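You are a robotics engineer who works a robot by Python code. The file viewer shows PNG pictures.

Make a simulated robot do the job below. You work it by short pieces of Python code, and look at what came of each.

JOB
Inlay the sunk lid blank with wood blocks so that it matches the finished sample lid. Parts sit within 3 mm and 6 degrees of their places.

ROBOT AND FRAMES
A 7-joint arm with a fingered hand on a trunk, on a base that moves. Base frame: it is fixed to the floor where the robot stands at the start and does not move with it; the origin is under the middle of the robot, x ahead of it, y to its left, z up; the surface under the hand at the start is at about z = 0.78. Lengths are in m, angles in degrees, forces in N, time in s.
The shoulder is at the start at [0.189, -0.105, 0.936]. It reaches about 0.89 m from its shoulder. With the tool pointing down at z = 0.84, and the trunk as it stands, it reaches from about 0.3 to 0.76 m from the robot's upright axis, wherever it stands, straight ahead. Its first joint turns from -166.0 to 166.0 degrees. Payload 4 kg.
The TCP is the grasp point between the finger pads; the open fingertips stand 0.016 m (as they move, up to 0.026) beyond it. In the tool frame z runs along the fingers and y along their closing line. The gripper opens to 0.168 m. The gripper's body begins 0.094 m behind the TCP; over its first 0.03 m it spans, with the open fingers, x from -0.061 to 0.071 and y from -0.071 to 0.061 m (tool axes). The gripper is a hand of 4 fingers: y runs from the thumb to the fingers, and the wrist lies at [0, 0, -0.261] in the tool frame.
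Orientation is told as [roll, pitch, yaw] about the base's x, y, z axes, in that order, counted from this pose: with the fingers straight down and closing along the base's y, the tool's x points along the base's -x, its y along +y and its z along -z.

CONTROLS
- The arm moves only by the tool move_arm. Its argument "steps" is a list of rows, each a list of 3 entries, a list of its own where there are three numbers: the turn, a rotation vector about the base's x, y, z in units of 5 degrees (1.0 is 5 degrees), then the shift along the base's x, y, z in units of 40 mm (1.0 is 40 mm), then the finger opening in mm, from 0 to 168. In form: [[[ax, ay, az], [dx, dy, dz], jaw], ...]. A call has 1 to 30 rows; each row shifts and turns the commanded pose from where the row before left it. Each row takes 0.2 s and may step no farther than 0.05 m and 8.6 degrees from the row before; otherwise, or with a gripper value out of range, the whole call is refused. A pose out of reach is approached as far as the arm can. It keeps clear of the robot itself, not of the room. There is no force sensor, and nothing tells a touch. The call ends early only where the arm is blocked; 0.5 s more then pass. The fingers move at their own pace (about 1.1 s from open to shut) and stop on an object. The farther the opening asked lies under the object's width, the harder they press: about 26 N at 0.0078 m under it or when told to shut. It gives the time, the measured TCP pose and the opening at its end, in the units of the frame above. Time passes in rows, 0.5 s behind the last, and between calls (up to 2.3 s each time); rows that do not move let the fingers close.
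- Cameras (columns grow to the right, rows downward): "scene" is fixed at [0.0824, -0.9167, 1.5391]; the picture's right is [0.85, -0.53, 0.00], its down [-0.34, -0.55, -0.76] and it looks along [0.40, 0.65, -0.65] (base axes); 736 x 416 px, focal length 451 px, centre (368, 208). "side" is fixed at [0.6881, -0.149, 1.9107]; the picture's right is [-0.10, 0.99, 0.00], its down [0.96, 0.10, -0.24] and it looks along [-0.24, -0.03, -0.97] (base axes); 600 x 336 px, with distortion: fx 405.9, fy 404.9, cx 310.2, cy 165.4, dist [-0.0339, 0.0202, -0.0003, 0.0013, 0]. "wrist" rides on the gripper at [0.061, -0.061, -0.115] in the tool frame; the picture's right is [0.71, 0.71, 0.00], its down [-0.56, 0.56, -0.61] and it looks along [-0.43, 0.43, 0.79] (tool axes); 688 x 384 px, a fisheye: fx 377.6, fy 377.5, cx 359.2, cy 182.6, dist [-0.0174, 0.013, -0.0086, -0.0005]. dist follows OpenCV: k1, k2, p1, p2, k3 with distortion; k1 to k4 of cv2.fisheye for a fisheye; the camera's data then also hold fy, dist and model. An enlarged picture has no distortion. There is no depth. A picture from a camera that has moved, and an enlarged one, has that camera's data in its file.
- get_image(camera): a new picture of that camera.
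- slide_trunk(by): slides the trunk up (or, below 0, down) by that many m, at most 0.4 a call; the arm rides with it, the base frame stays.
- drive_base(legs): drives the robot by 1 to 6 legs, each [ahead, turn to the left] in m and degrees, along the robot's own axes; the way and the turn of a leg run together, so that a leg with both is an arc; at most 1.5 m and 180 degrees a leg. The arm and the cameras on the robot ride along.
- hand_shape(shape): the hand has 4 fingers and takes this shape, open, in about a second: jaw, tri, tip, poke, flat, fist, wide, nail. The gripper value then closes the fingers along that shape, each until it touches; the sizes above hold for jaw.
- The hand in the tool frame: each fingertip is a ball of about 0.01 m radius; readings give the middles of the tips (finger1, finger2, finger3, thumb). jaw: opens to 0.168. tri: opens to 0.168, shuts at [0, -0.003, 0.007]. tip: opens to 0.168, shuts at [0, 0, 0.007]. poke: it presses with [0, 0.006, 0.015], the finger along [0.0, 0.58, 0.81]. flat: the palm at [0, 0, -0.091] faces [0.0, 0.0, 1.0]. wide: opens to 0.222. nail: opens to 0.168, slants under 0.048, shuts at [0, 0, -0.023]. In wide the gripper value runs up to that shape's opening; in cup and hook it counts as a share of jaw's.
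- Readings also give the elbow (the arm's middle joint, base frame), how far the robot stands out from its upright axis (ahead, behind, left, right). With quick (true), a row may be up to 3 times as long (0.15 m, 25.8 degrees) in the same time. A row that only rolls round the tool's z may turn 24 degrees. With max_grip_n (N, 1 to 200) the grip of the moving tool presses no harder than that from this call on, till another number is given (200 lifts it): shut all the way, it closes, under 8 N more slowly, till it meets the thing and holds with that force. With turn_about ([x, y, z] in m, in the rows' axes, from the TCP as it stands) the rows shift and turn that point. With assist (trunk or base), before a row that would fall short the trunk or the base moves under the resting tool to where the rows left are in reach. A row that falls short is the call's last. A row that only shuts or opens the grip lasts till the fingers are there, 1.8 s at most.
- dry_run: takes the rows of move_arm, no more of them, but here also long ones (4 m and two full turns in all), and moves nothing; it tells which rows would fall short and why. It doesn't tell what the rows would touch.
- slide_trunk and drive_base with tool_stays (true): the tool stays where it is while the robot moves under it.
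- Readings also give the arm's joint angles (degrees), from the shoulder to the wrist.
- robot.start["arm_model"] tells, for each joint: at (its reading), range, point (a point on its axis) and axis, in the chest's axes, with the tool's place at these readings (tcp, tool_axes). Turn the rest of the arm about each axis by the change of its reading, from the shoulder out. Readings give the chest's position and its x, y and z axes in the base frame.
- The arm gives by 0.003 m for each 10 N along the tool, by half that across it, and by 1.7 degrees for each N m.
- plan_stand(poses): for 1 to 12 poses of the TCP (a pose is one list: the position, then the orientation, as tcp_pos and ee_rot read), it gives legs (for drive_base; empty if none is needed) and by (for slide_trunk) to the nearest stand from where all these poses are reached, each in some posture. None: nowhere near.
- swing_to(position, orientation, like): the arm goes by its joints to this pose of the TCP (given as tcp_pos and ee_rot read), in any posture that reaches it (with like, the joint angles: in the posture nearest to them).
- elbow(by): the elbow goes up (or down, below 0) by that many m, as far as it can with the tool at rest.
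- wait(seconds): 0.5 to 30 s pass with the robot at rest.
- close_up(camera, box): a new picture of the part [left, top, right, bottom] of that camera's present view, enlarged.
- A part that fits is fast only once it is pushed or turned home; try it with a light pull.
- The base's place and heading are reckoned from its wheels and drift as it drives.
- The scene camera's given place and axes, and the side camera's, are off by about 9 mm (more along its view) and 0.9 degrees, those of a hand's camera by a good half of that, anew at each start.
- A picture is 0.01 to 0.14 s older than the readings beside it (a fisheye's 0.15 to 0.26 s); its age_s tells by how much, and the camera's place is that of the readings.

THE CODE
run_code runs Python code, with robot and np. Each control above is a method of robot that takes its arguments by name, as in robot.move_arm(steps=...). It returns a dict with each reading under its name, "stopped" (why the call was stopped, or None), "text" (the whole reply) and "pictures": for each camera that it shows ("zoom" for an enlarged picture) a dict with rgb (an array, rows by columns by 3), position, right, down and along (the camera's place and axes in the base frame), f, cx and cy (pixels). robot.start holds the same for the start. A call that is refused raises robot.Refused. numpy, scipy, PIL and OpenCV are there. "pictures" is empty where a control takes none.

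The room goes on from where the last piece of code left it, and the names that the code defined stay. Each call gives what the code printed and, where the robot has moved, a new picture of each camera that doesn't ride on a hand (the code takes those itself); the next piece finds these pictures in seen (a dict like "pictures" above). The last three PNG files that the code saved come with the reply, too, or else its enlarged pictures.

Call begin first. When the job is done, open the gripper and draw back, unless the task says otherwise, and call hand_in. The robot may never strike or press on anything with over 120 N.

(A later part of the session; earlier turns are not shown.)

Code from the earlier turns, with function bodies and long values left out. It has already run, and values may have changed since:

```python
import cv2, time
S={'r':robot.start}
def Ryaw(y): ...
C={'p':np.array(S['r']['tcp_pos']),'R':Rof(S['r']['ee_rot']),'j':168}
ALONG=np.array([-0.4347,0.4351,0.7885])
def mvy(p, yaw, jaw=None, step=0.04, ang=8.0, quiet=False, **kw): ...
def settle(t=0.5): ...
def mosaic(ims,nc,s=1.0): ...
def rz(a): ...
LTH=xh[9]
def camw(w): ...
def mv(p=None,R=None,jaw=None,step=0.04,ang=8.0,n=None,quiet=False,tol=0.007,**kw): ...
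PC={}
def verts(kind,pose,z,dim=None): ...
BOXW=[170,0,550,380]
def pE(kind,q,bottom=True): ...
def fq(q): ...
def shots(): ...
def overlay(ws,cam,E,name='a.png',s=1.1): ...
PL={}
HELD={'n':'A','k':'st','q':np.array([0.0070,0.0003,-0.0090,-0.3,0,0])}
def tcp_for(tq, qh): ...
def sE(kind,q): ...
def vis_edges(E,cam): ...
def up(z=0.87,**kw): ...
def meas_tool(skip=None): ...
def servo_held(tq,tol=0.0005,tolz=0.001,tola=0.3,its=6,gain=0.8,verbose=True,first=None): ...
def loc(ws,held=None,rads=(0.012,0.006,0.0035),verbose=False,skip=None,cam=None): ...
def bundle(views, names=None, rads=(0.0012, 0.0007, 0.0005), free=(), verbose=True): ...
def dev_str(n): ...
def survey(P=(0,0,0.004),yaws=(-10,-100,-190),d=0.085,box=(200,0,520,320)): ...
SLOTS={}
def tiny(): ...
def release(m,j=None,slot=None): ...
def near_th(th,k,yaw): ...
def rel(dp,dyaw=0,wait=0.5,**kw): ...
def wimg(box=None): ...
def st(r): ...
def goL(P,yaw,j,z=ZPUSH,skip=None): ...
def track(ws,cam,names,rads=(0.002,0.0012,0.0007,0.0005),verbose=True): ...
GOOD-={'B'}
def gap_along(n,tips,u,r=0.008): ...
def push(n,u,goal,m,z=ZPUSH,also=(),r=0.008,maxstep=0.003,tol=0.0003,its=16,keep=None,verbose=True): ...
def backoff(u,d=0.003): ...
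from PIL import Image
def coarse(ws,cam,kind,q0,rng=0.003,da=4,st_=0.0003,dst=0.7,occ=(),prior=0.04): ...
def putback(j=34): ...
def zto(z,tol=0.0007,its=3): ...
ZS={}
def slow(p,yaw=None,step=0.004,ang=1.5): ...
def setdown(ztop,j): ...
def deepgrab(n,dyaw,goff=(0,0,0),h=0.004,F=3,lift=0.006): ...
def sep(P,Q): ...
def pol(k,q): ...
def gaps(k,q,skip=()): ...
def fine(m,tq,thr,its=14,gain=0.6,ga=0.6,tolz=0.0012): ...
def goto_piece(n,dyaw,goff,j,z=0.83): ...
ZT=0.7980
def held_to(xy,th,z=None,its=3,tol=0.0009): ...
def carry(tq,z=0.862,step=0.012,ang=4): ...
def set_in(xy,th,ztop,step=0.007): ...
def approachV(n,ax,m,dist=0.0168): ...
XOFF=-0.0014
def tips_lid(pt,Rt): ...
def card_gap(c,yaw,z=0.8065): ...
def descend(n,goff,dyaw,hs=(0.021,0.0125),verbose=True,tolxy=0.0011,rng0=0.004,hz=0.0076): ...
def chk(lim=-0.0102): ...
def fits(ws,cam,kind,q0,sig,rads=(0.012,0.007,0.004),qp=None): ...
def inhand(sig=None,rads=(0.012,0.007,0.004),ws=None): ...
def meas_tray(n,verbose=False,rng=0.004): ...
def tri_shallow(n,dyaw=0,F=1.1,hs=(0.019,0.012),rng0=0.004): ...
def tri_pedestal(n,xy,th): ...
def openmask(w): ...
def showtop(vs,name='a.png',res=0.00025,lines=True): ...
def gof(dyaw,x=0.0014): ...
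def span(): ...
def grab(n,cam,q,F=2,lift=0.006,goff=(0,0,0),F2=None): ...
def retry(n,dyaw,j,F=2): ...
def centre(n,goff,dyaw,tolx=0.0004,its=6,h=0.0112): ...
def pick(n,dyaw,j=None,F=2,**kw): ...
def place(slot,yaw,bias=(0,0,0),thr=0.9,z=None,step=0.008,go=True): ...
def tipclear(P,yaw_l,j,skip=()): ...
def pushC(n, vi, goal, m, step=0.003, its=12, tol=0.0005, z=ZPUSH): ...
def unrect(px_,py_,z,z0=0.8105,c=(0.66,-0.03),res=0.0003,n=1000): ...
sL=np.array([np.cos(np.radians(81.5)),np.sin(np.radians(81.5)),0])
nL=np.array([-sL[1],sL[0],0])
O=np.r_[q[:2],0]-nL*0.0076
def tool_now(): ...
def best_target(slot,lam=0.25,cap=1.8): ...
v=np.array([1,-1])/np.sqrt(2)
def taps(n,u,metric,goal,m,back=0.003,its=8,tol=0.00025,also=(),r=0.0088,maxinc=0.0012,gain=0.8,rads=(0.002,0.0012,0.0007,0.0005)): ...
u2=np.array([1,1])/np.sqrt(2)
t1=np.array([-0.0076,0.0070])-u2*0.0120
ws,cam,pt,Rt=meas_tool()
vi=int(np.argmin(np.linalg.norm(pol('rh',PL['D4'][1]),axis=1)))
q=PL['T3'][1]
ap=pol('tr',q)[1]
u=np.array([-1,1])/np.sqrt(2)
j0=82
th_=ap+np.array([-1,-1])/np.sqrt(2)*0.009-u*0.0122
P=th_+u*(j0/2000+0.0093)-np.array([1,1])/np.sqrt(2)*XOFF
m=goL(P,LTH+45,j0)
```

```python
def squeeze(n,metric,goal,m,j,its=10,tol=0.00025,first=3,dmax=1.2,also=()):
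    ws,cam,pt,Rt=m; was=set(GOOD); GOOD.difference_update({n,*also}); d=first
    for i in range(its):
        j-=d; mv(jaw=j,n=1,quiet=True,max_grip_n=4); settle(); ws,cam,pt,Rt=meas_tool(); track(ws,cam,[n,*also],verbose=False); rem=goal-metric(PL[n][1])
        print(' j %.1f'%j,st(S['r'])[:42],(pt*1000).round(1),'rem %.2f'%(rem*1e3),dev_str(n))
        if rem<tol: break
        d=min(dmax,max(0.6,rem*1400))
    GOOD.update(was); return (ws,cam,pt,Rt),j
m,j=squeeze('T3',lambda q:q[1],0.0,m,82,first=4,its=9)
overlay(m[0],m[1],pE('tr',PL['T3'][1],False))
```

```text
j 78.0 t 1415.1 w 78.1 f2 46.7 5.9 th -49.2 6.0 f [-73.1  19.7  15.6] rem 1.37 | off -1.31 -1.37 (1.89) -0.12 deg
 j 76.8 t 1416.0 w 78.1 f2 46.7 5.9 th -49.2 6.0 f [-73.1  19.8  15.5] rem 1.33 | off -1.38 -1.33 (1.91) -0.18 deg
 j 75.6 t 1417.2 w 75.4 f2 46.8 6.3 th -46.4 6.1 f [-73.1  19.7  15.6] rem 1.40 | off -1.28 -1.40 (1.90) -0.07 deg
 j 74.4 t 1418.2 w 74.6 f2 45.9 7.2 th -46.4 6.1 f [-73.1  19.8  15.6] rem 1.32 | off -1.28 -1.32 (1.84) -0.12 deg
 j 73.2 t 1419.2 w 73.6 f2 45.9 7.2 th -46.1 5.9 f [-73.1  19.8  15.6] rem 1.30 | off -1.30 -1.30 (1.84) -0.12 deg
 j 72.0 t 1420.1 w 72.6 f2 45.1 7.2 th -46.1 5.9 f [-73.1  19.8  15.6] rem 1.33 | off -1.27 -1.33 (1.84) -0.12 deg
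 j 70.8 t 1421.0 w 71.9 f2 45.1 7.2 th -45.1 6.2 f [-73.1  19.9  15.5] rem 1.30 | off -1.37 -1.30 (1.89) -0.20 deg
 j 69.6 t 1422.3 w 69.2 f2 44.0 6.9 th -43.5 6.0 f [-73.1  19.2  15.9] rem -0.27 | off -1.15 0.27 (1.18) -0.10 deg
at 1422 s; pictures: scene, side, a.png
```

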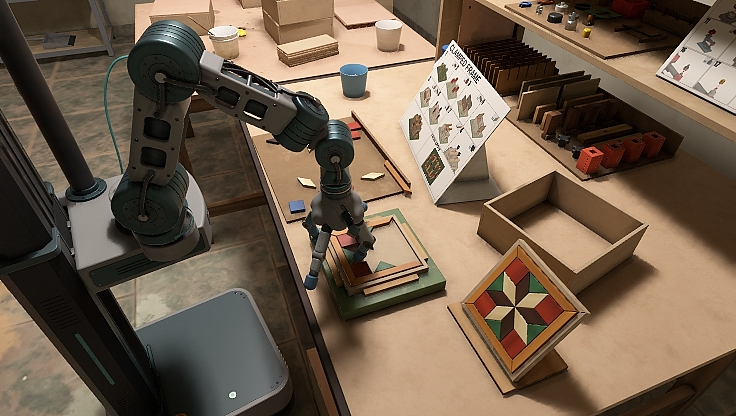

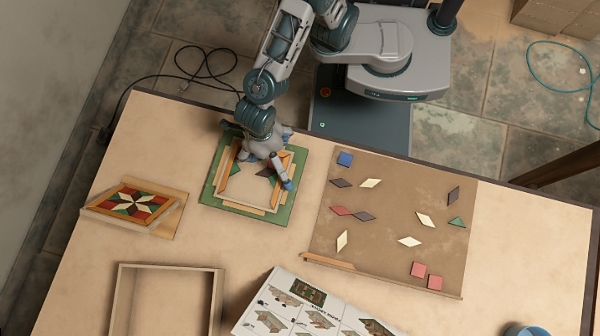

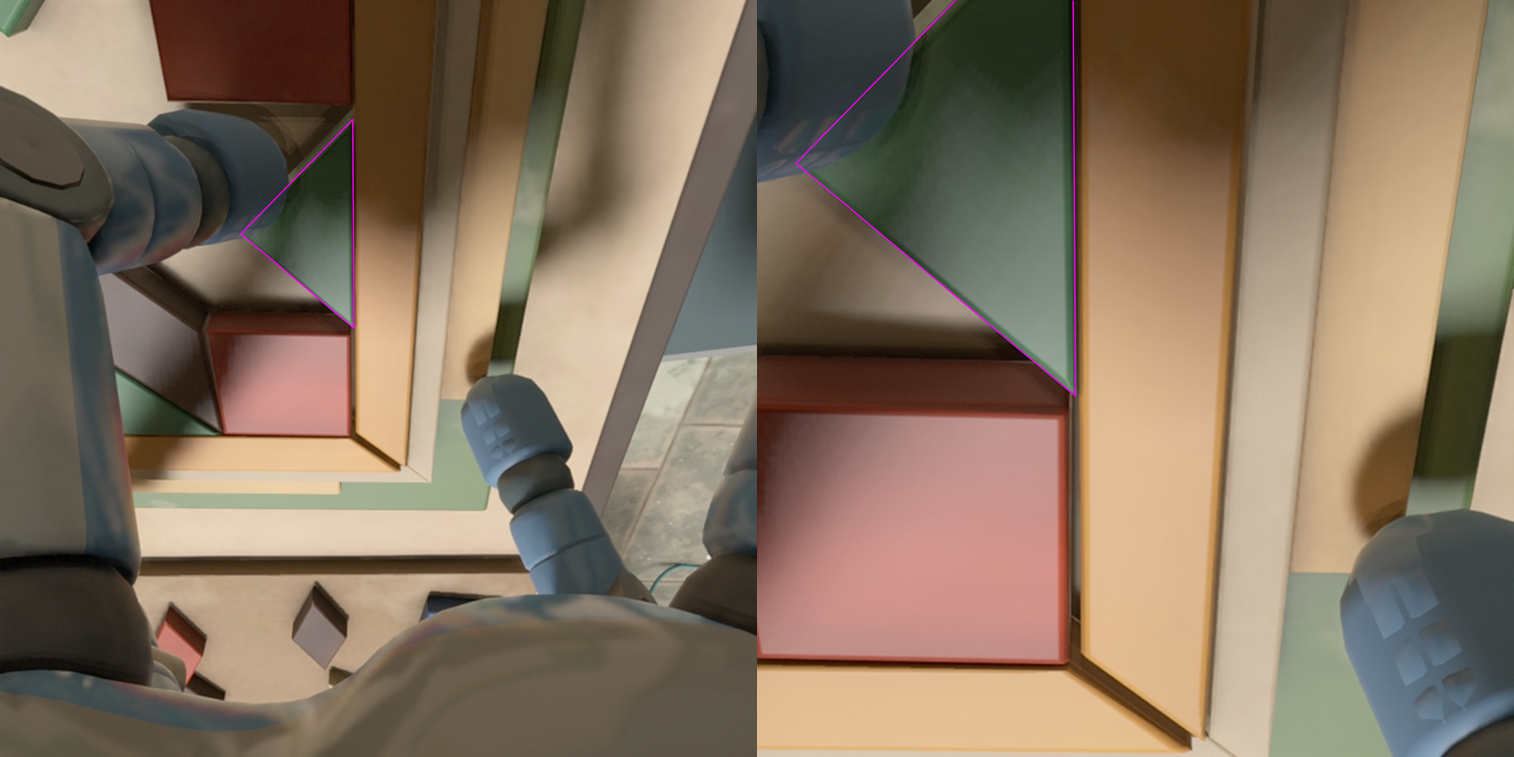

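```python
mv(jaw=75,n=1,quiet=True); rel([0,0,0.014],step=0.004,wait=0); up(0.875)
def look(P,yaw,d,**kw):
    p=np.array(P)-d*(Ryaw(yaw)@ALONG)
    assert p[2]>0.857, 'too low for open fingers'
    mvy(p,yaw,tol=0.012,**kw); settle()
vs=survey(); bundle(vs,rads=(0.0015,0.001,0.0007,0.0005)); showtop(vs,res=0.0003)
for s_ in ('c1','d2','c2'): best_target(s_)
```

```text
A -73.86 -0.23 4.00 th -90.04 tilt 0.00 0.00 n 168 med 0.16 inl 0.98 | off -0.56 -0.23 (0.61) -0.04 deg
B 0.34 74.11 4.00 th 179.85 tilt 0.00 0.00 n 180 med 0.26 inl 0.97 | off 0.34 0.81 (0.88) -0.15 deg
S1 -45.98 47.07 4.00 th -0.62 tilt 0.00 0.00 n 200 med 0.32 inl 0.89 | off 0.19 0.90 (0.92) -0.62 deg
T1 0.30 57.29 4.00 th 180.01 tilt 0.00 0.00 n 127 med 0.12 inl 1.00 | off 0.30 1.11 (1.14) 0.01 deg
D4 -13.18 34.00 4.00 th 113.31 tilt 0.00 0.00 n 182 med 0.22 inl 0.81 | off 0.35 1.35 (1.39) 0.81 deg
Ds 0.22 -73.32 4.00 th 0.02 tilt 0.00 0.00 n 184 med 0.14 inl 0.99 | off 0.22 -0.03 (0.22) 0.02 deg
T2 -0.45 -56.85 4.00 th -0.17 tilt 0.00 0.00 n 208 med 0.31 inl 0.93 | off -0.45 -0.66 (0.80) -0.17 deg
T3 -57.36 1.05 4.00 th -89.71 tilt 0.00 0.00 n 173 med 0.42 inl 0.76 | off -1.18 1.05 (1.58) 0.29 deg
S2 -47.41 -46.82 4.00 th -0.07 tilt 0.00 0.00 n 211 med 0.25 inl 0.86 | off -1.24 -0.65 (1.40) -0.07 deg
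c1 ('cream',) bias [ 0.83 -0.09  0.29] [(1.57, 'T3'), (1.64, 'D4'), (1.76, 'S1'), (2.94, 'A')]
d2 ('dark',) bias [ 0.25  0.47 -0.07] [(2.13, 'S2'), (2.27, 'T3'), (2.45, 'A'), (2.87, 'D4')]
c2 ('cream',) bias [-0.12  1.   -0.17] [(1.97, 'T2'), (2.04, 'S2'), (2.71, 'D4'), (2.71, 'Ds')]
at 1434 s; pictures: scene, side, a.png
```

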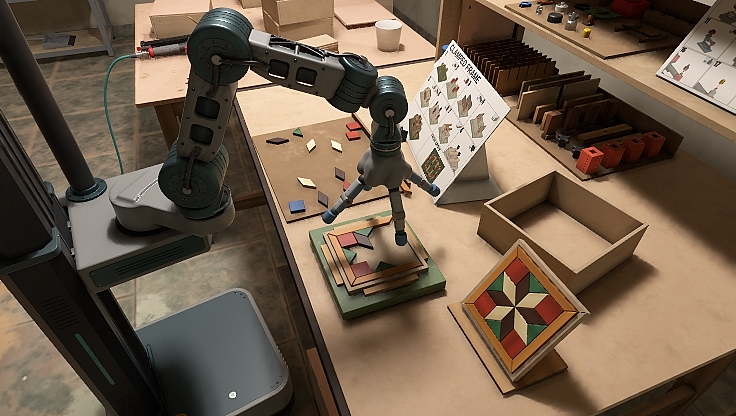

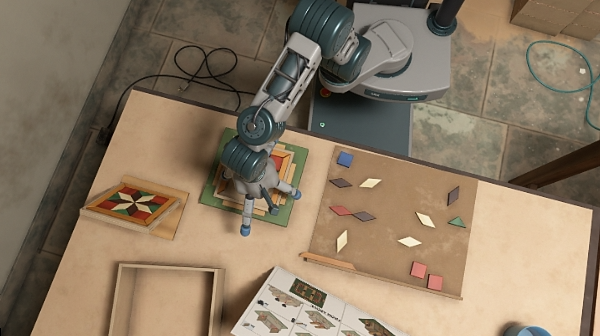

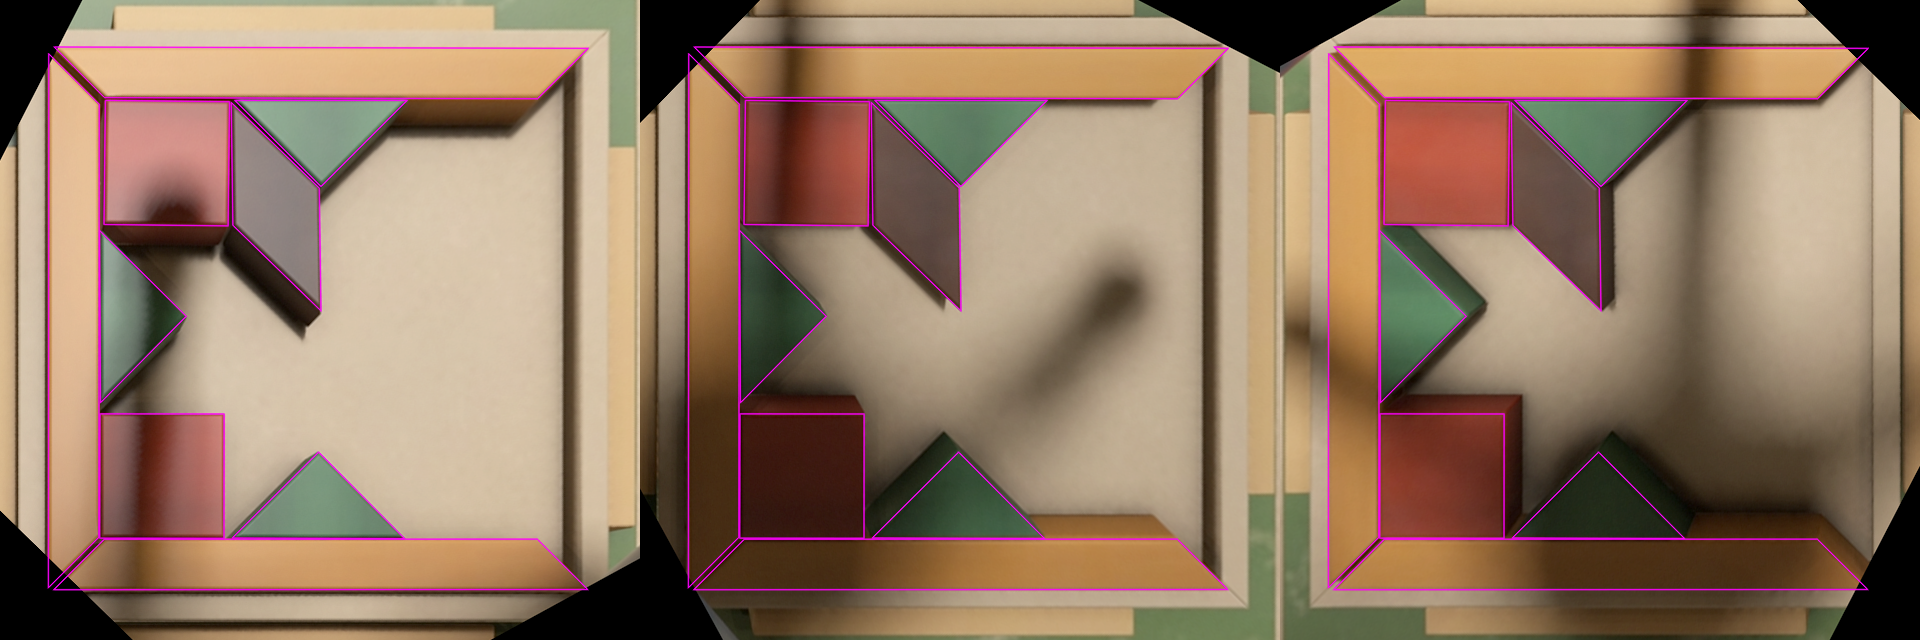

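```python
mv(jaw=34,n=1,quiet=True,max_grip_n=10)
qh,info=pick('C4',22.5,F=1.1)
```

```text
card [217, 23, 205, 26, 212, 71, 182]
clear [(31.8, 'Cs'), (51.3, 'D2'), (61.9, 'redr')] yaw 5.4
 tool in piece [ 0.42  1.85 31.59] 0.51 z 0.8296 jump [-0.8  0.3  0.2] 141 0.96
 tool in piece [ 0.24 -0.79 22.25] -0.12 z 0.8203 jump [0.3 0.3 0.1] 149 0.97
 tool in piece [ 0.31 -0.52 12.4 ] 0.07 z 0.8104 jump [-0.8  0.7 -0.2] 166 0.87
 tool in piece [ 0.32 -0.64  9.5 ] 0.05 z 0.8075 jump [ 0.7 -0.3  0. ] 171 0.81
 tool in piece [ 0.32 -0.64  9.5 ] -0.05 z 0.8075 171 0.81
 tool in piece [-0.57  1.03  8.31] -0.15 z 0.8063 147 0.93
 shut t 1452.5 w 23.6 f2 21.7 6.6 th -21.3 7.1 f1 122.3 -9.9 f3 -119.7 -9.1 z 0.8069
    -1.33 -0.20 -8.28 th -22.40 tilt -0.08 0.32 {'n': 133, 'med': 0.11, 'inl': 1.0, 'mag': 11.8}
   t 1455.2 w 23.6 f2 21.2 6.6 th -21.3 7.1 f1 122.3 -9.9 f3 -119.7 -9.1 z 0.8085 -1.35 -0.10 -8.38 th -22.30 tilt -0.26 0.42 130 0.99
   t 1456.6 w 23.6 f2 21.2 6.6 th -21.3 7.1 f1 122.3 -9.9 f3 -119.7 -9.1 z 0.8156 -1.32 0.09 -8.67 th -22.42 tilt -0.13 0.05 127 1.0
at 1457 s; pictures: scene, side, a.png
```

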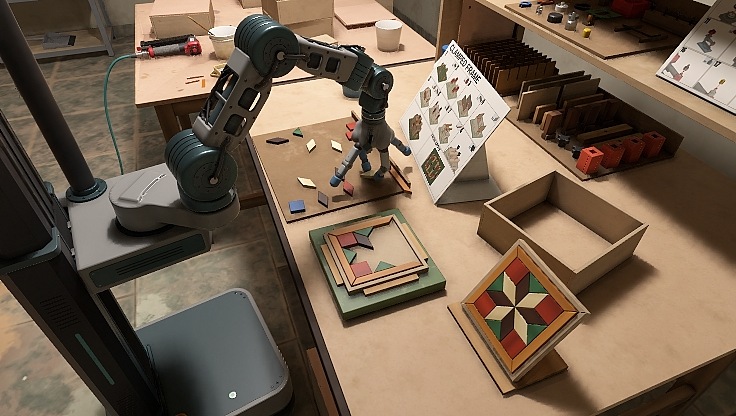

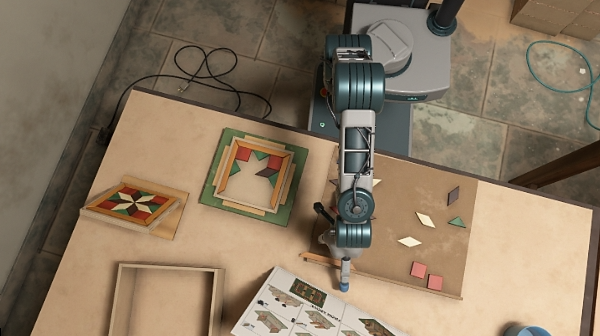

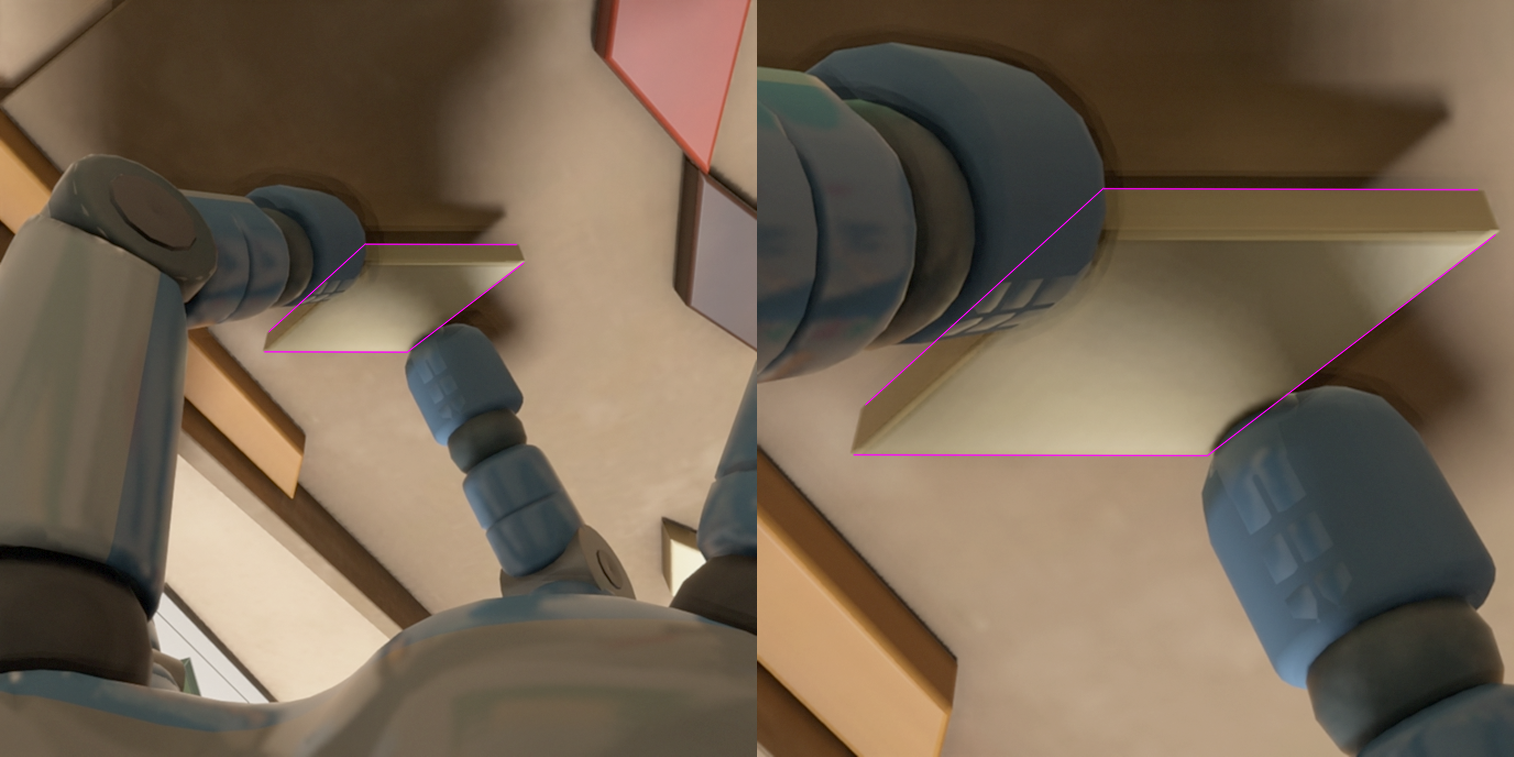

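```python
for i in range(2): settle(8); chk()
tiny()
```

```text
t 1464.6 w 23.6 f2 21.2 6.6 th -21.3 7.1 f1 122.3 -9.9 f3 -119.7 -9.1 z 0.8156 -1.34 0.13 -8.73 th -22.53 tilt -0.15 -0.16 127 1.0
   t 1472.6 w 23.6 f2 21.2 6.6 th -21.3 7.1 f1 122.3 -9.9 f3 -119.7 -9.1 z 0.8156 -1.34 0.17 -8.78 th -22.60 tilt -0.18 -0.30 127 1.0
at 1473 s; pictures: scene, side, a.png
```

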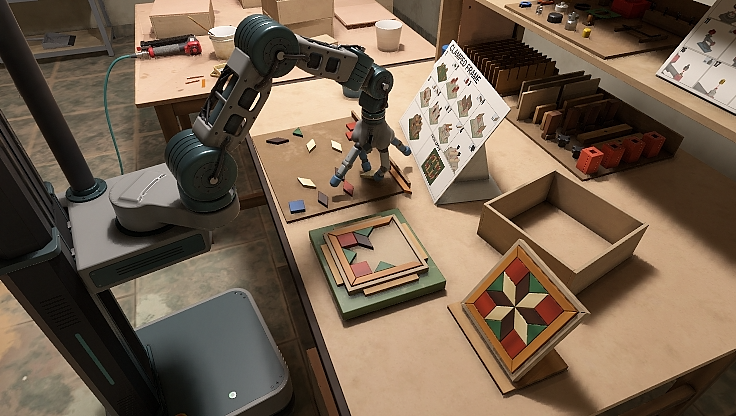

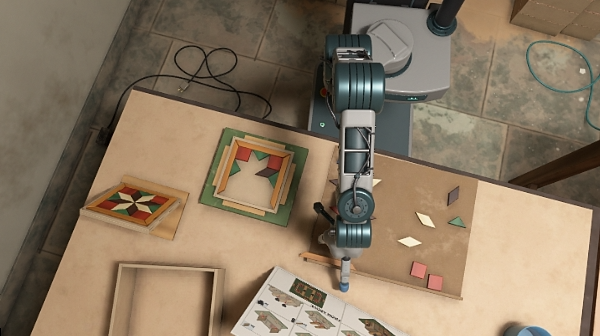

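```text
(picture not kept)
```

```python
def carry(tq,z=0.857,step=0.012,ang=4):
    p,yaw=tcp_for(tq,HELD['q']); yaw=min([yaw+360*i for i in (-2,-1,0,1,2)],key=lambda y:abs(y+110))
    zl=max(0.8235,C['p'][2])
    if C['p'][2]<zl-0.001: mvy([C['p'][0],C['p'][1],zl],C['yaw'],step=0.003,quiet=True)
    way=np.array([0.50,-0.04,zl])
    if C['p'][1]>-0.02 or abs(yaw-C['yaw'])>50: mvy(way,C['yaw']+(yaw-C['yaw'])*0.8,step=step,ang=ang,quiet=True,tol=0.01)
    else: way=C['p'].copy()
    slow([way[0],way[1],z],step=0.004)
    mvy([p[0],p[1],z],yaw,step=step,ang=ang,quiet=True,tol=0.01); print('yaw',round(yaw,1),st(S['r'])); mvy(p,yaw,step=0.004,quiet=True); settle()
def place(slot,yaw,bias=(0,0,0),thr=0.9,z=None,step=0.012,go=True,j=None,its=8):
    k=HELD['k']; s=SLOTS[slot][1]; th=near_th(s[2]+bias[2],k,yaw); z=z or 0.0160; xy=s[:2]+np.array(bias[:2])/1000
    carry([xy[0],xy[1],z+0.006,th],step=step,ang=4)
    m,ok=servo_held([xy[0],xy[1],z+0.002,th],tol=0.0012,tolz=0.0015,tola=0.6,its=2)
    m,ok=servo_held([xy[0],xy[1],z,th],tol=0.0005,tolz=0.001,tola=0.4,its=1,first=m,gain=0.7)
    m,ok=fine(m,[xy[0],xy[1],z,th],thr,its=its); print('ok',ok,loc.info)
    if ok and go:
        n=HELD['n']; release(m,slot=slot,j=j); ZS.pop(n,None); print(gaps(k,PL[n][1],skip=(n,)))
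    return m
m=place('c1',-10,bias=(0.4,0.2,0.2),thr=1.15,j=40)
```

```text
t 1476.1 w 23.6 f2 21.2 6.6 th -21.3 7.1 f1 122.3 -9.9 f3 -119.7 -9.1 z 0.8561 -1.14 0.11 -8.85 th -22.55 tilt -0.41 -0.03 131 0.98
yaw -9.5 t 1481.8 w 23.5 f2 21.2 6.6 th -21.3 7.1 f1 122.3 -9.9 f3 -119.7 -9.1 z 0.8587
 lid -32.87 16.05 22.78 th -21.14 tilt -0.09 0.01 | hand -1.28 0.02 -8.62 -22.4 131 0.98
 lid -32.48 12.72 17.64 th -22.32 tilt -0.22 0.30 | hand -1.25 -0.09 -8.48 -22.4 132 0.99
 lid -32.53 13.71 17.31 th -22.33 tilt -0.50 0.36 | hand -1.25 -0.11 -8.45 -22.4 131 0.99
    gaps [(1.25, 'T3'), (1.5, 'S1'), (1.93, 'D4'), (2.25, 'A')]
 lid -30.93 13.49 15.29 th -22.22 tilt -0.26 0.33 | hand -1.24 -0.10 -8.46 -22.3 132 0.96
    gaps [(0.98, 'D4'), (1.71, 'S1'), (2.23, 'T3'), (3.82, 'A')]
 lid -32.06 13.88 15.17 th -22.24 tilt -0.32 0.39 | hand -1.24 -0.13 -8.42 -22.3 130 0.98
    gaps [(1.31, 'S1'), (1.48, 'D4'), (1.71, 'T3'), (2.7, 'A')]
ok True {'n': 402, 'med': 0.32, 'inl': 0.82, 'dx': array([-0.5 ,  0.69,  0.96, -0.41, -0.13, -1.  ])}
C4 -31.67 13.59 4.00 th -21.13 tilt 0.00 0.00 n 116 med 0.12 inl 1.00 | off 0.98 0.07 (0.98) 1.37 deg
 release shift in hand axes 0.37 -0.31, 1.11 deg; fall 11.2; cam moved [ 0.1  -0.02  0.03]
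[(1.17, 'D4'), (1.19, 'T3'), (1.52, 'S1'), (2.85, 'A')]
at 1489 s; pictures: scene, side, a.png, b.png
```

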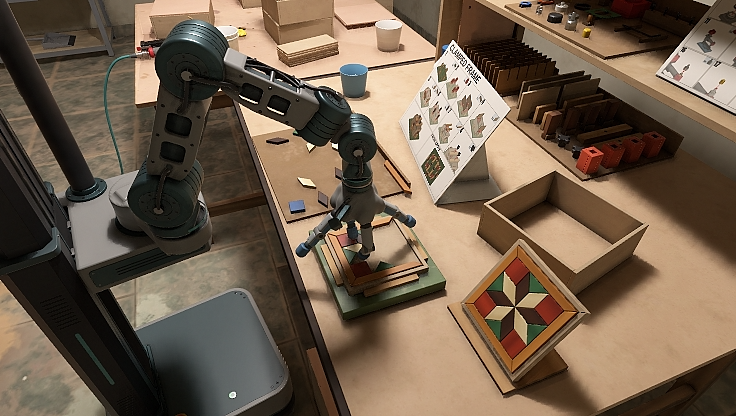

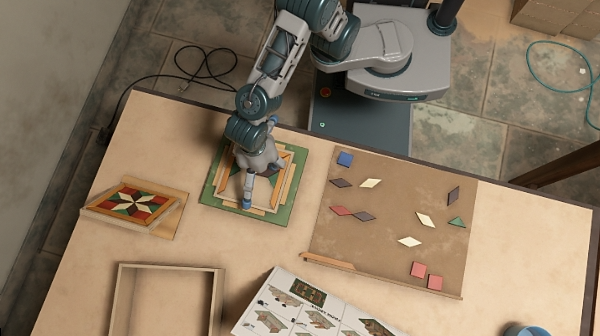

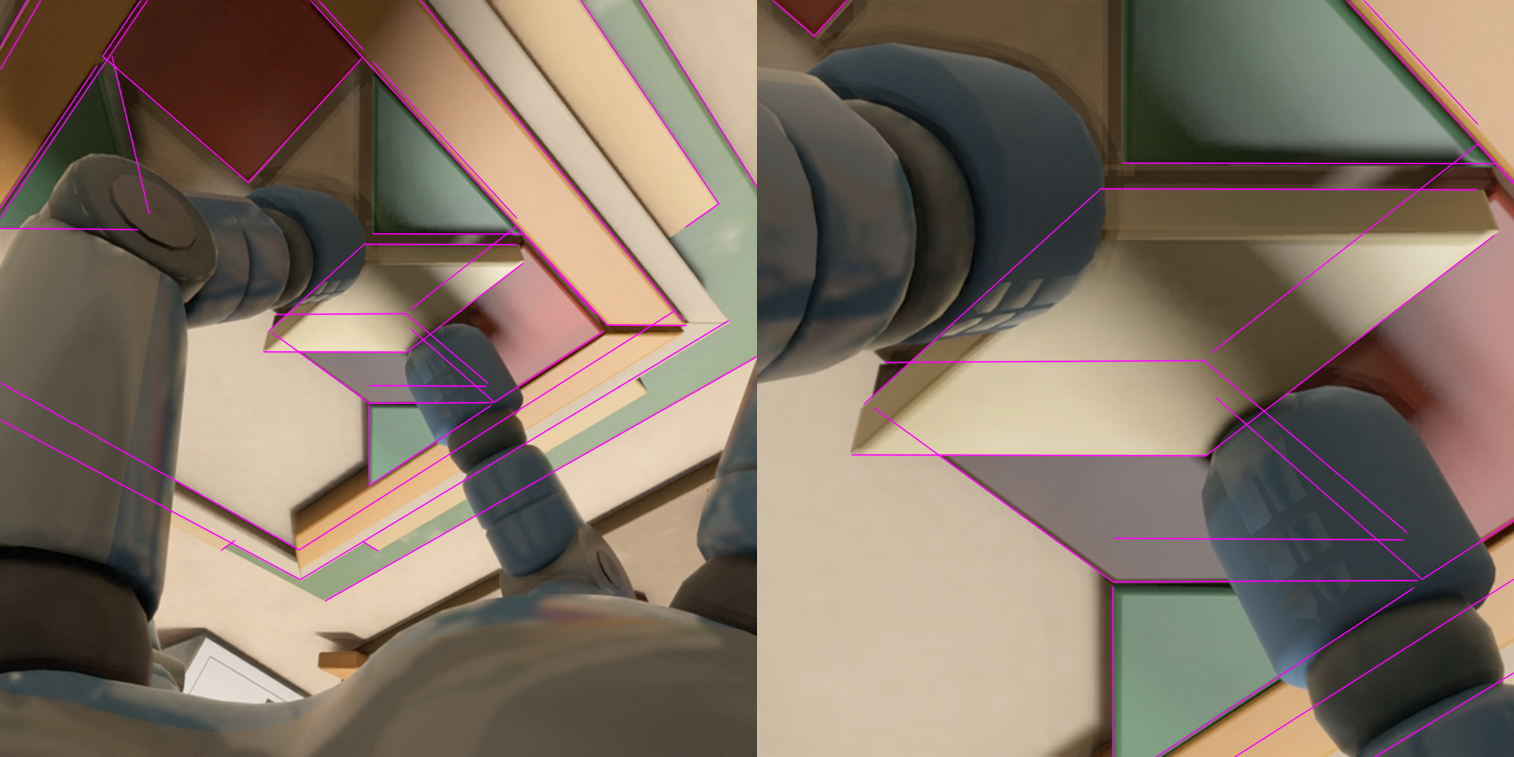

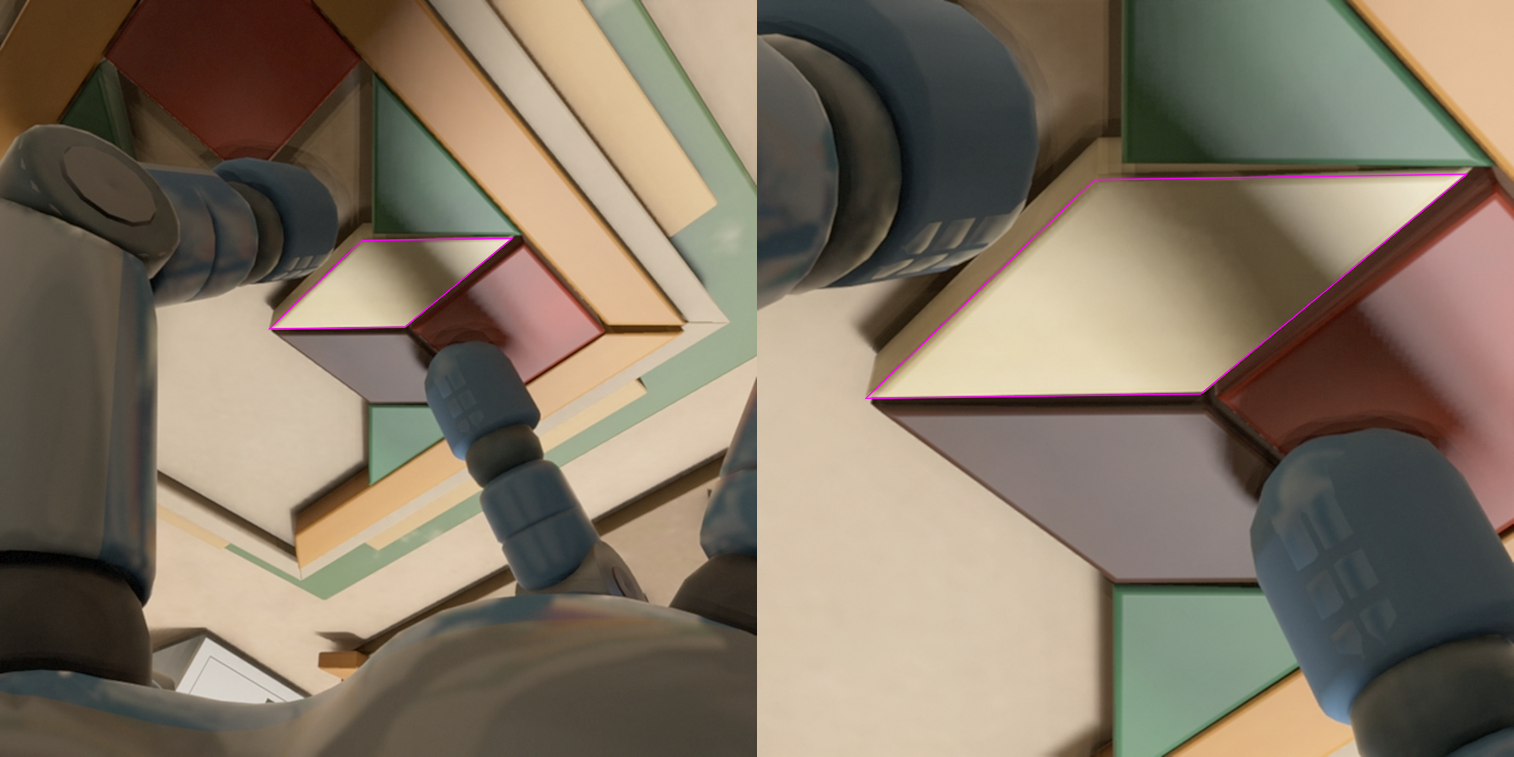

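```python
GOOD.add('C4'); up(0.87)
YW=-75; yH=rz(YW)@np.array([0,1.,0]); xH=rz(YW)@np.array([1.,0,0])
def toolfor(n_,s_,j=35): return O+nL*n_+sL*s_-yH*(j/2000+0.0093)-xH*XOFF
c=toolfor(-0.0125,-0.176); print(c,card_gap(c,YW))
mvy([0.56,-0.17,0.87],YW,jaw=35,quiet=True,tol=0.012,max_grip_n=10); mvy([c[0],c[1],0.87],YW,quiet=True,tol=0.012); mvy([c[0],c[1],0.838],YW,step=0.008,quiet=True); settle()
ws,cam,q,pt,Rt,info=meas_tray('Cs'); print(fq(q),info,'s',(q[:3]-O)@sL,'n',(q[:3]-O)@nL,pt-c)
E=[('x',O+sL*-0.1595+[0,0,0.789],O+sL*-0.1595+[0,0,0.811]),('x',O+sL*-0.1595+[0,0,0.811],O+sL*-0.05+[0,0,0.811])]
overlay(ws,cam,vis_edges(sE('st',q),cam)+E)
```

```text
[ 0.64569539 -0.19036387  0.        ] [115, 2, 107, 2, 121, 39, 165]
661.17 -102.06 800.46 th 81.60 tilt -0.00 0.00 {'n': 86, 'med': 0.32, 'inl': 0.95, 'mag': 14.9} s -0.098347195062176 n 0.009268526823930518 [-0.00054948  0.00125787  0.83812218]
at 1495 s; pictures: scene, side, a.png
```

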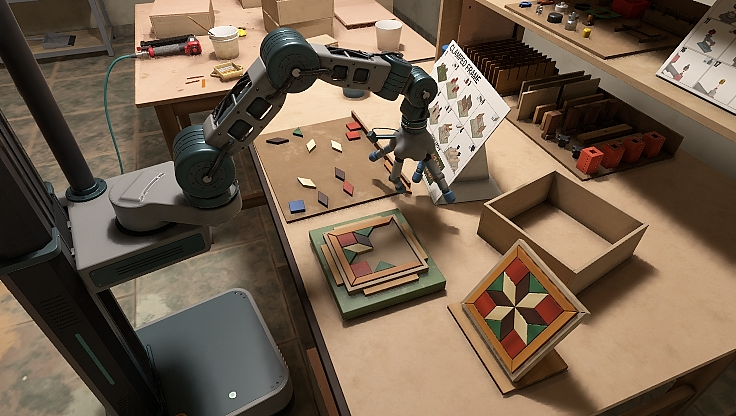

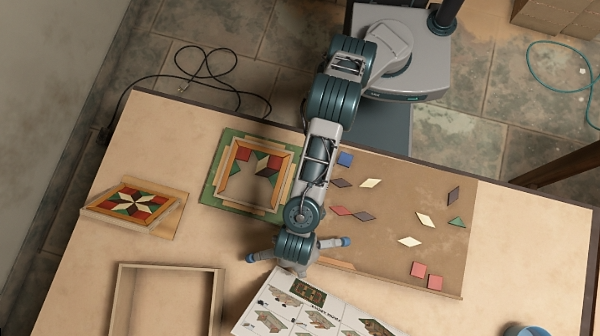

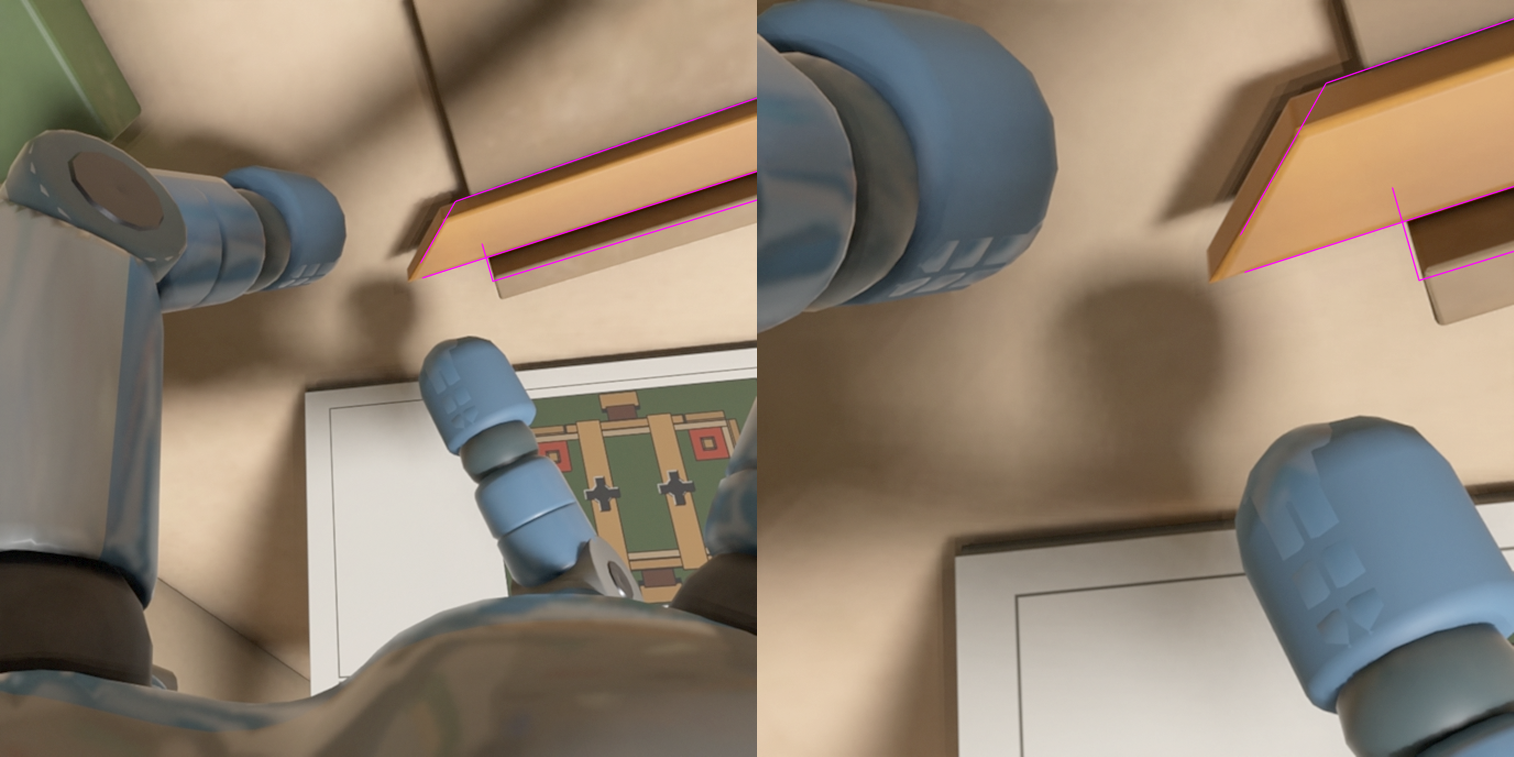

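```python
for z in (0.822,0.813,0.8085):
    pt=tool_now(); rel((np.r_[c[:2],z]-pt)*[0.7,0.7,1],step=0.003)
print(tool_now()-c,st(S['r'])); ims=[]
for ph in (0,3,7,12,17,22,27):
    R_=0.1536-0.008*np.clip((ph-7)/15,0,1); cp,sp=np.cos(np.radians(ph)),np.sin(np.radians(ph))
    tgt=toolfor(R_*sp-0.0085*cp,-0.0224-R_*cp-0.0085*sp); tgt[2]=0.8088; pt=tool_now(); rel((tgt-pt)*[1,1,0.5],step=0.003)
    if ph in (3,12,27): ims.append(cv2.resize(wimg(BOXW)['rgb'],(520,520)))
print(st(S['r'])); Image.fromarray(mosaic(ims,3)).save('a.png')
```

```text
[-0.00049224 -0.00033053  0.80894454] t 1499.9 w 35.3 f2 26.8 6.8 th -26.7 6.3 f1 124.4 -13.1 f3 -124.0 -13.4 z 0.8085
t 1511.8 w 35.4 f2 26.8 6.8 th -26.7 6.3 f1 124.4 -13.1 f3 -124.0 -13.4 z 0.8089
at 1512 s; pictures: scene, side, a.png
```

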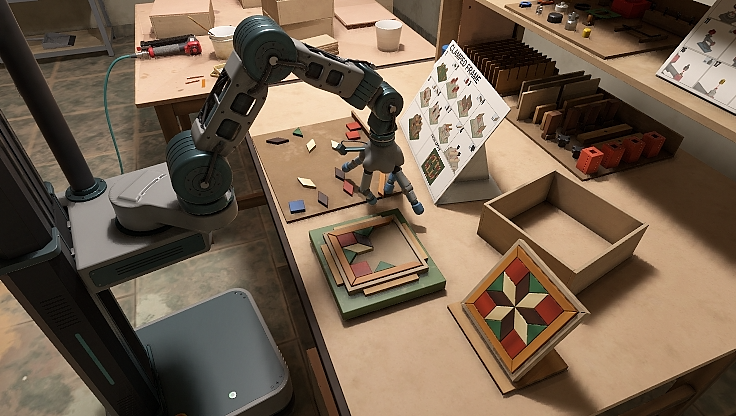

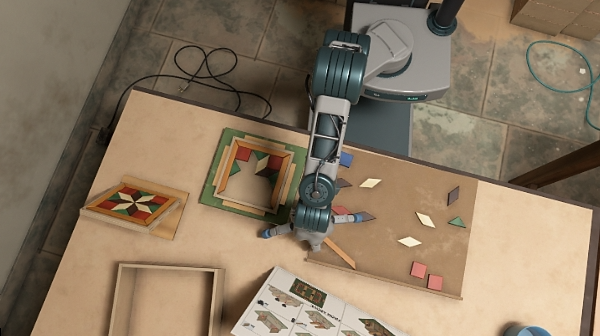

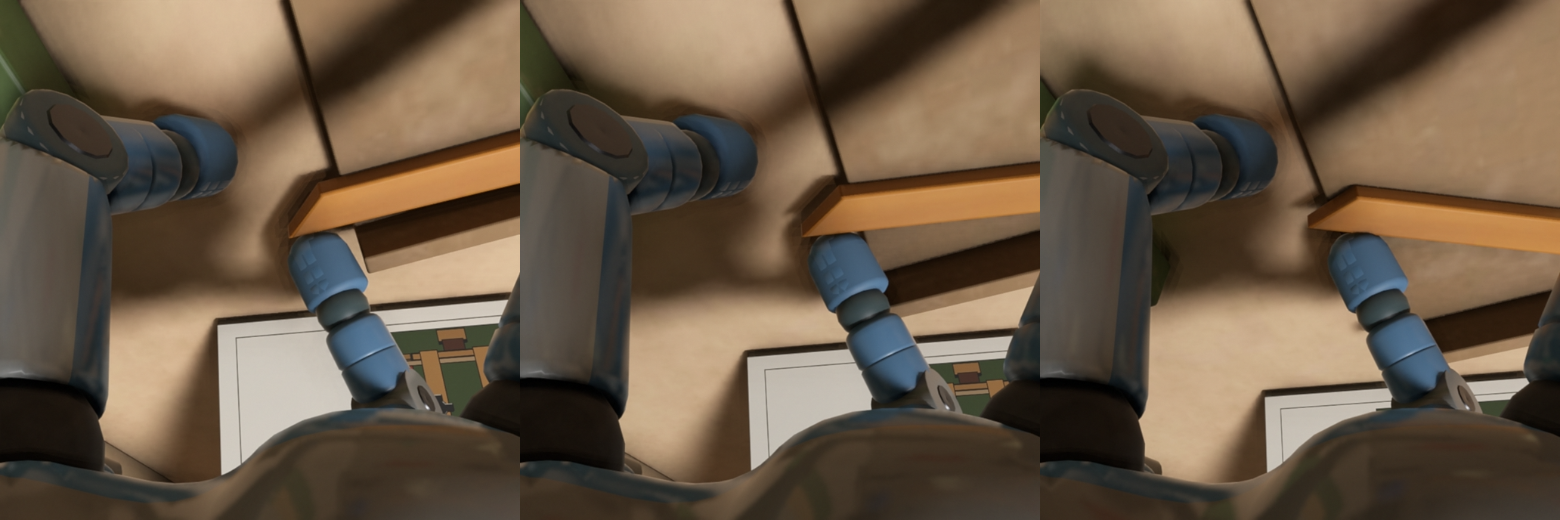

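```python
import inspect
names=['mv','mvy','rel','up','settle','slow','zto','tool_now','st','toolfor','pick','retry','goto_piece','descend','centre','grab','chk','putback','held_to','setdown','deepgrab','tri_shallow','tri_pedestal','place','set_in','release','fine','goL','push','approachV','pushV','backoff','meas_tray','coarse','gof','tiny','card_gap']
names=['mv','mvy','rel','up','settle','slow','zto','tool_now','st','toolfor','pick','retry','goto_piece','descend','centre','grab','chk','putback','held_to','setdown','deepgrab','tri_shallow','tri_pedestal']
names=['carry','servo_held','meas_held','servo_tool','meas_tool','survey','showtop','look','shots','wimg','overlay','best_target','gaps','tipclear','near_th','tool_of','camw','Ryaw']
print(xH,yH,st(S['r']))
rel(-yH*0.003,step=0.002)
rel([0,0,0.014],step=0.003)
ws=shots(); cam=camw(ws[0])
overlay(ws,cam,vis_edges(sE('st',np.array([0.628,-0.088,ZT,54.5,0,0])),cam))
w=wimg(); Image.fromarray(w['rgb']).save('b.png')
```

```text
[ 0.25881905 -0.96592583  0.        ] [0.96592583 0.25881905 0.        ] t 1511.8 w 35.4 f2 26.8 6.8 th -26.7 6.3 f1 124.4 -13.1 f3 -124.0 -13.4 z 0.8089
at 1515 s; pictures: scene, side, a.png, b.png
```

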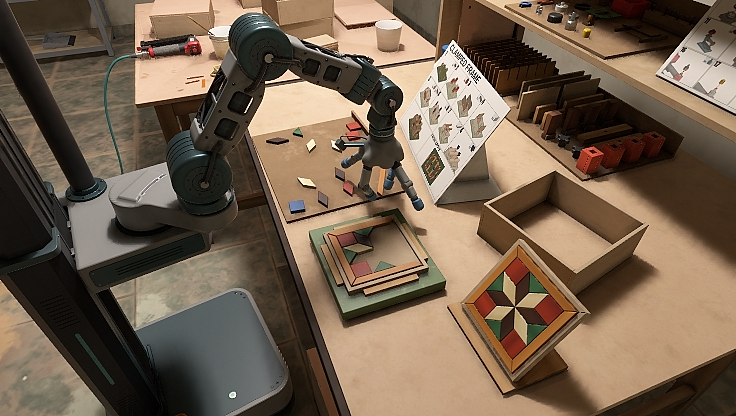

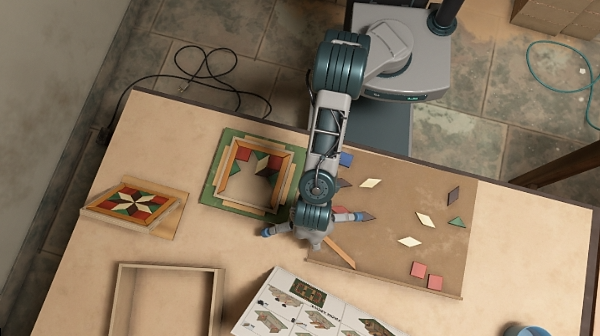

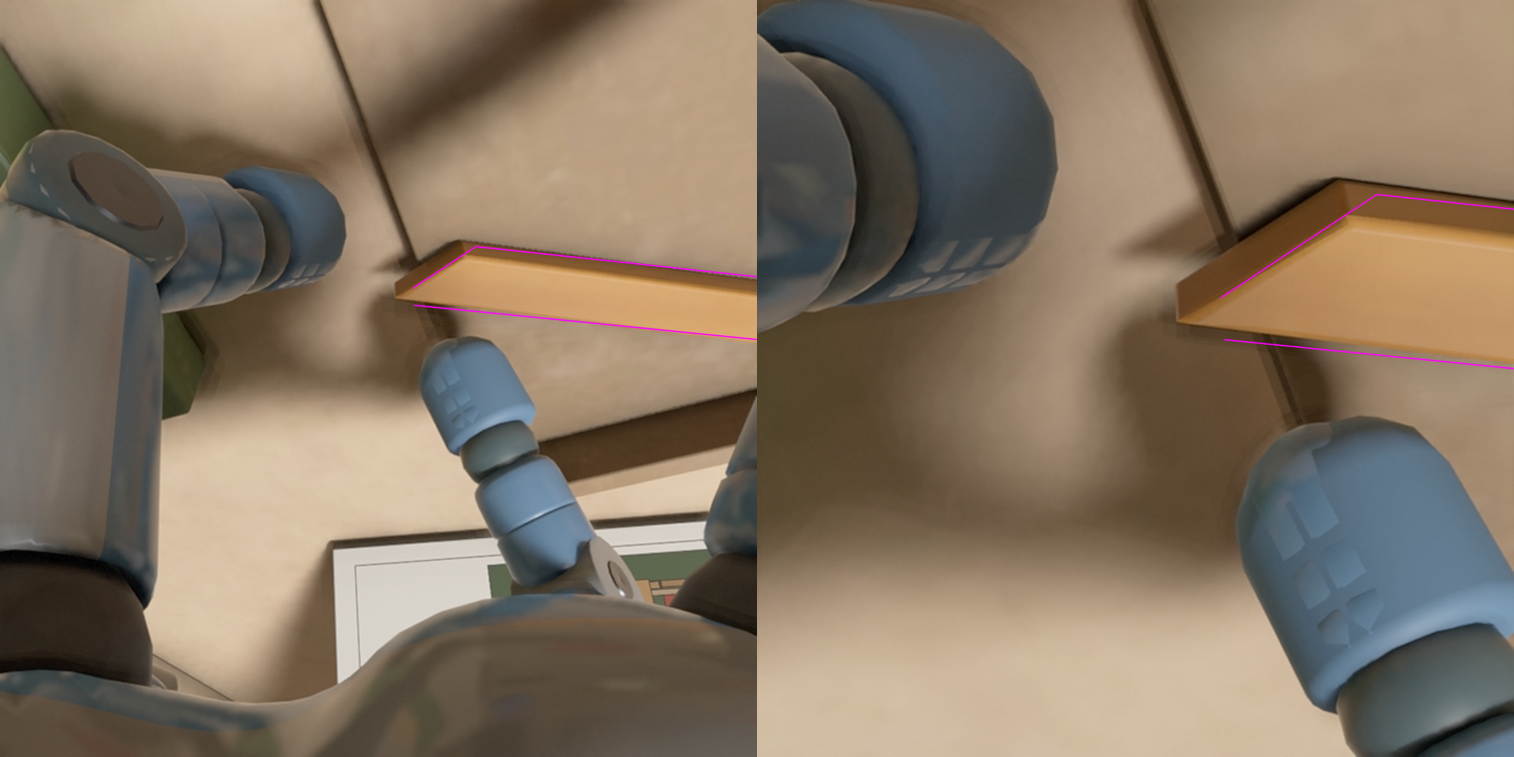

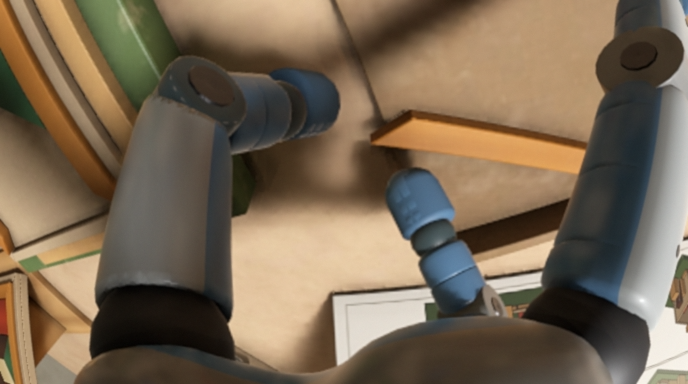

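```python
up(0.87)
mvy([0.60,-0.085,0.87],-40,quiet=True,tol=0.01); settle()
PC['Cs'][1]=np.array([0.6255,-0.0865,53.5])
ws=[wimg((150,0,560,330))]; cam=camw(ws[0])
q,sc=coarse(ws,cam,'st',[0.6255,-0.0865,ZT,53.5,0,0],rng=0.006,da=3,st_=0.0005,dst=0.4,prior=0.02); print(fq(q),sc)
q,info=fits(ws,cam,'st',q,[.003,.003,.0005,2,1e-4,1e-4],rads=(0.005,0.004),qp=[q[0],q[1],ZT,q[3],0,0]); print(fq(q),info)
PC['Cs'][1]=np.array([q[0],q[1],q[3]])
overlay(ws,cam,vis_edges(sE('st',q),cam),s=1.5)
V_=verts('st',PC['Cs'][1],0)[:,:2]; print(V_.round(4)); print(np.c_[(V_-O[:2])@nL[:2],(V_-O[:2])@sL[:2]].round(4))
```

```text
625.50 -90.50 798.00 th 52.10 tilt 0.00 0.00 6.8451443545284665
625.00 -92.42 797.82 th 52.91 tilt -0.00 0.00 {'n': 56, 'med': 0.19, 'inl': 0.96, 'mag': 5.0}
[[ 0.6794 -0.0331]
 [ 0.6581 -0.036 ]
 [ 0.5798 -0.1397]
 [ 0.5827 -0.1609]]
[[ 0.0015 -0.0275]
 [ 0.022  -0.0335]
 [ 0.0842 -0.1476]
 [ 0.0781 -0.1681]]
at 1518 s; pictures: scene, side, a.png
```

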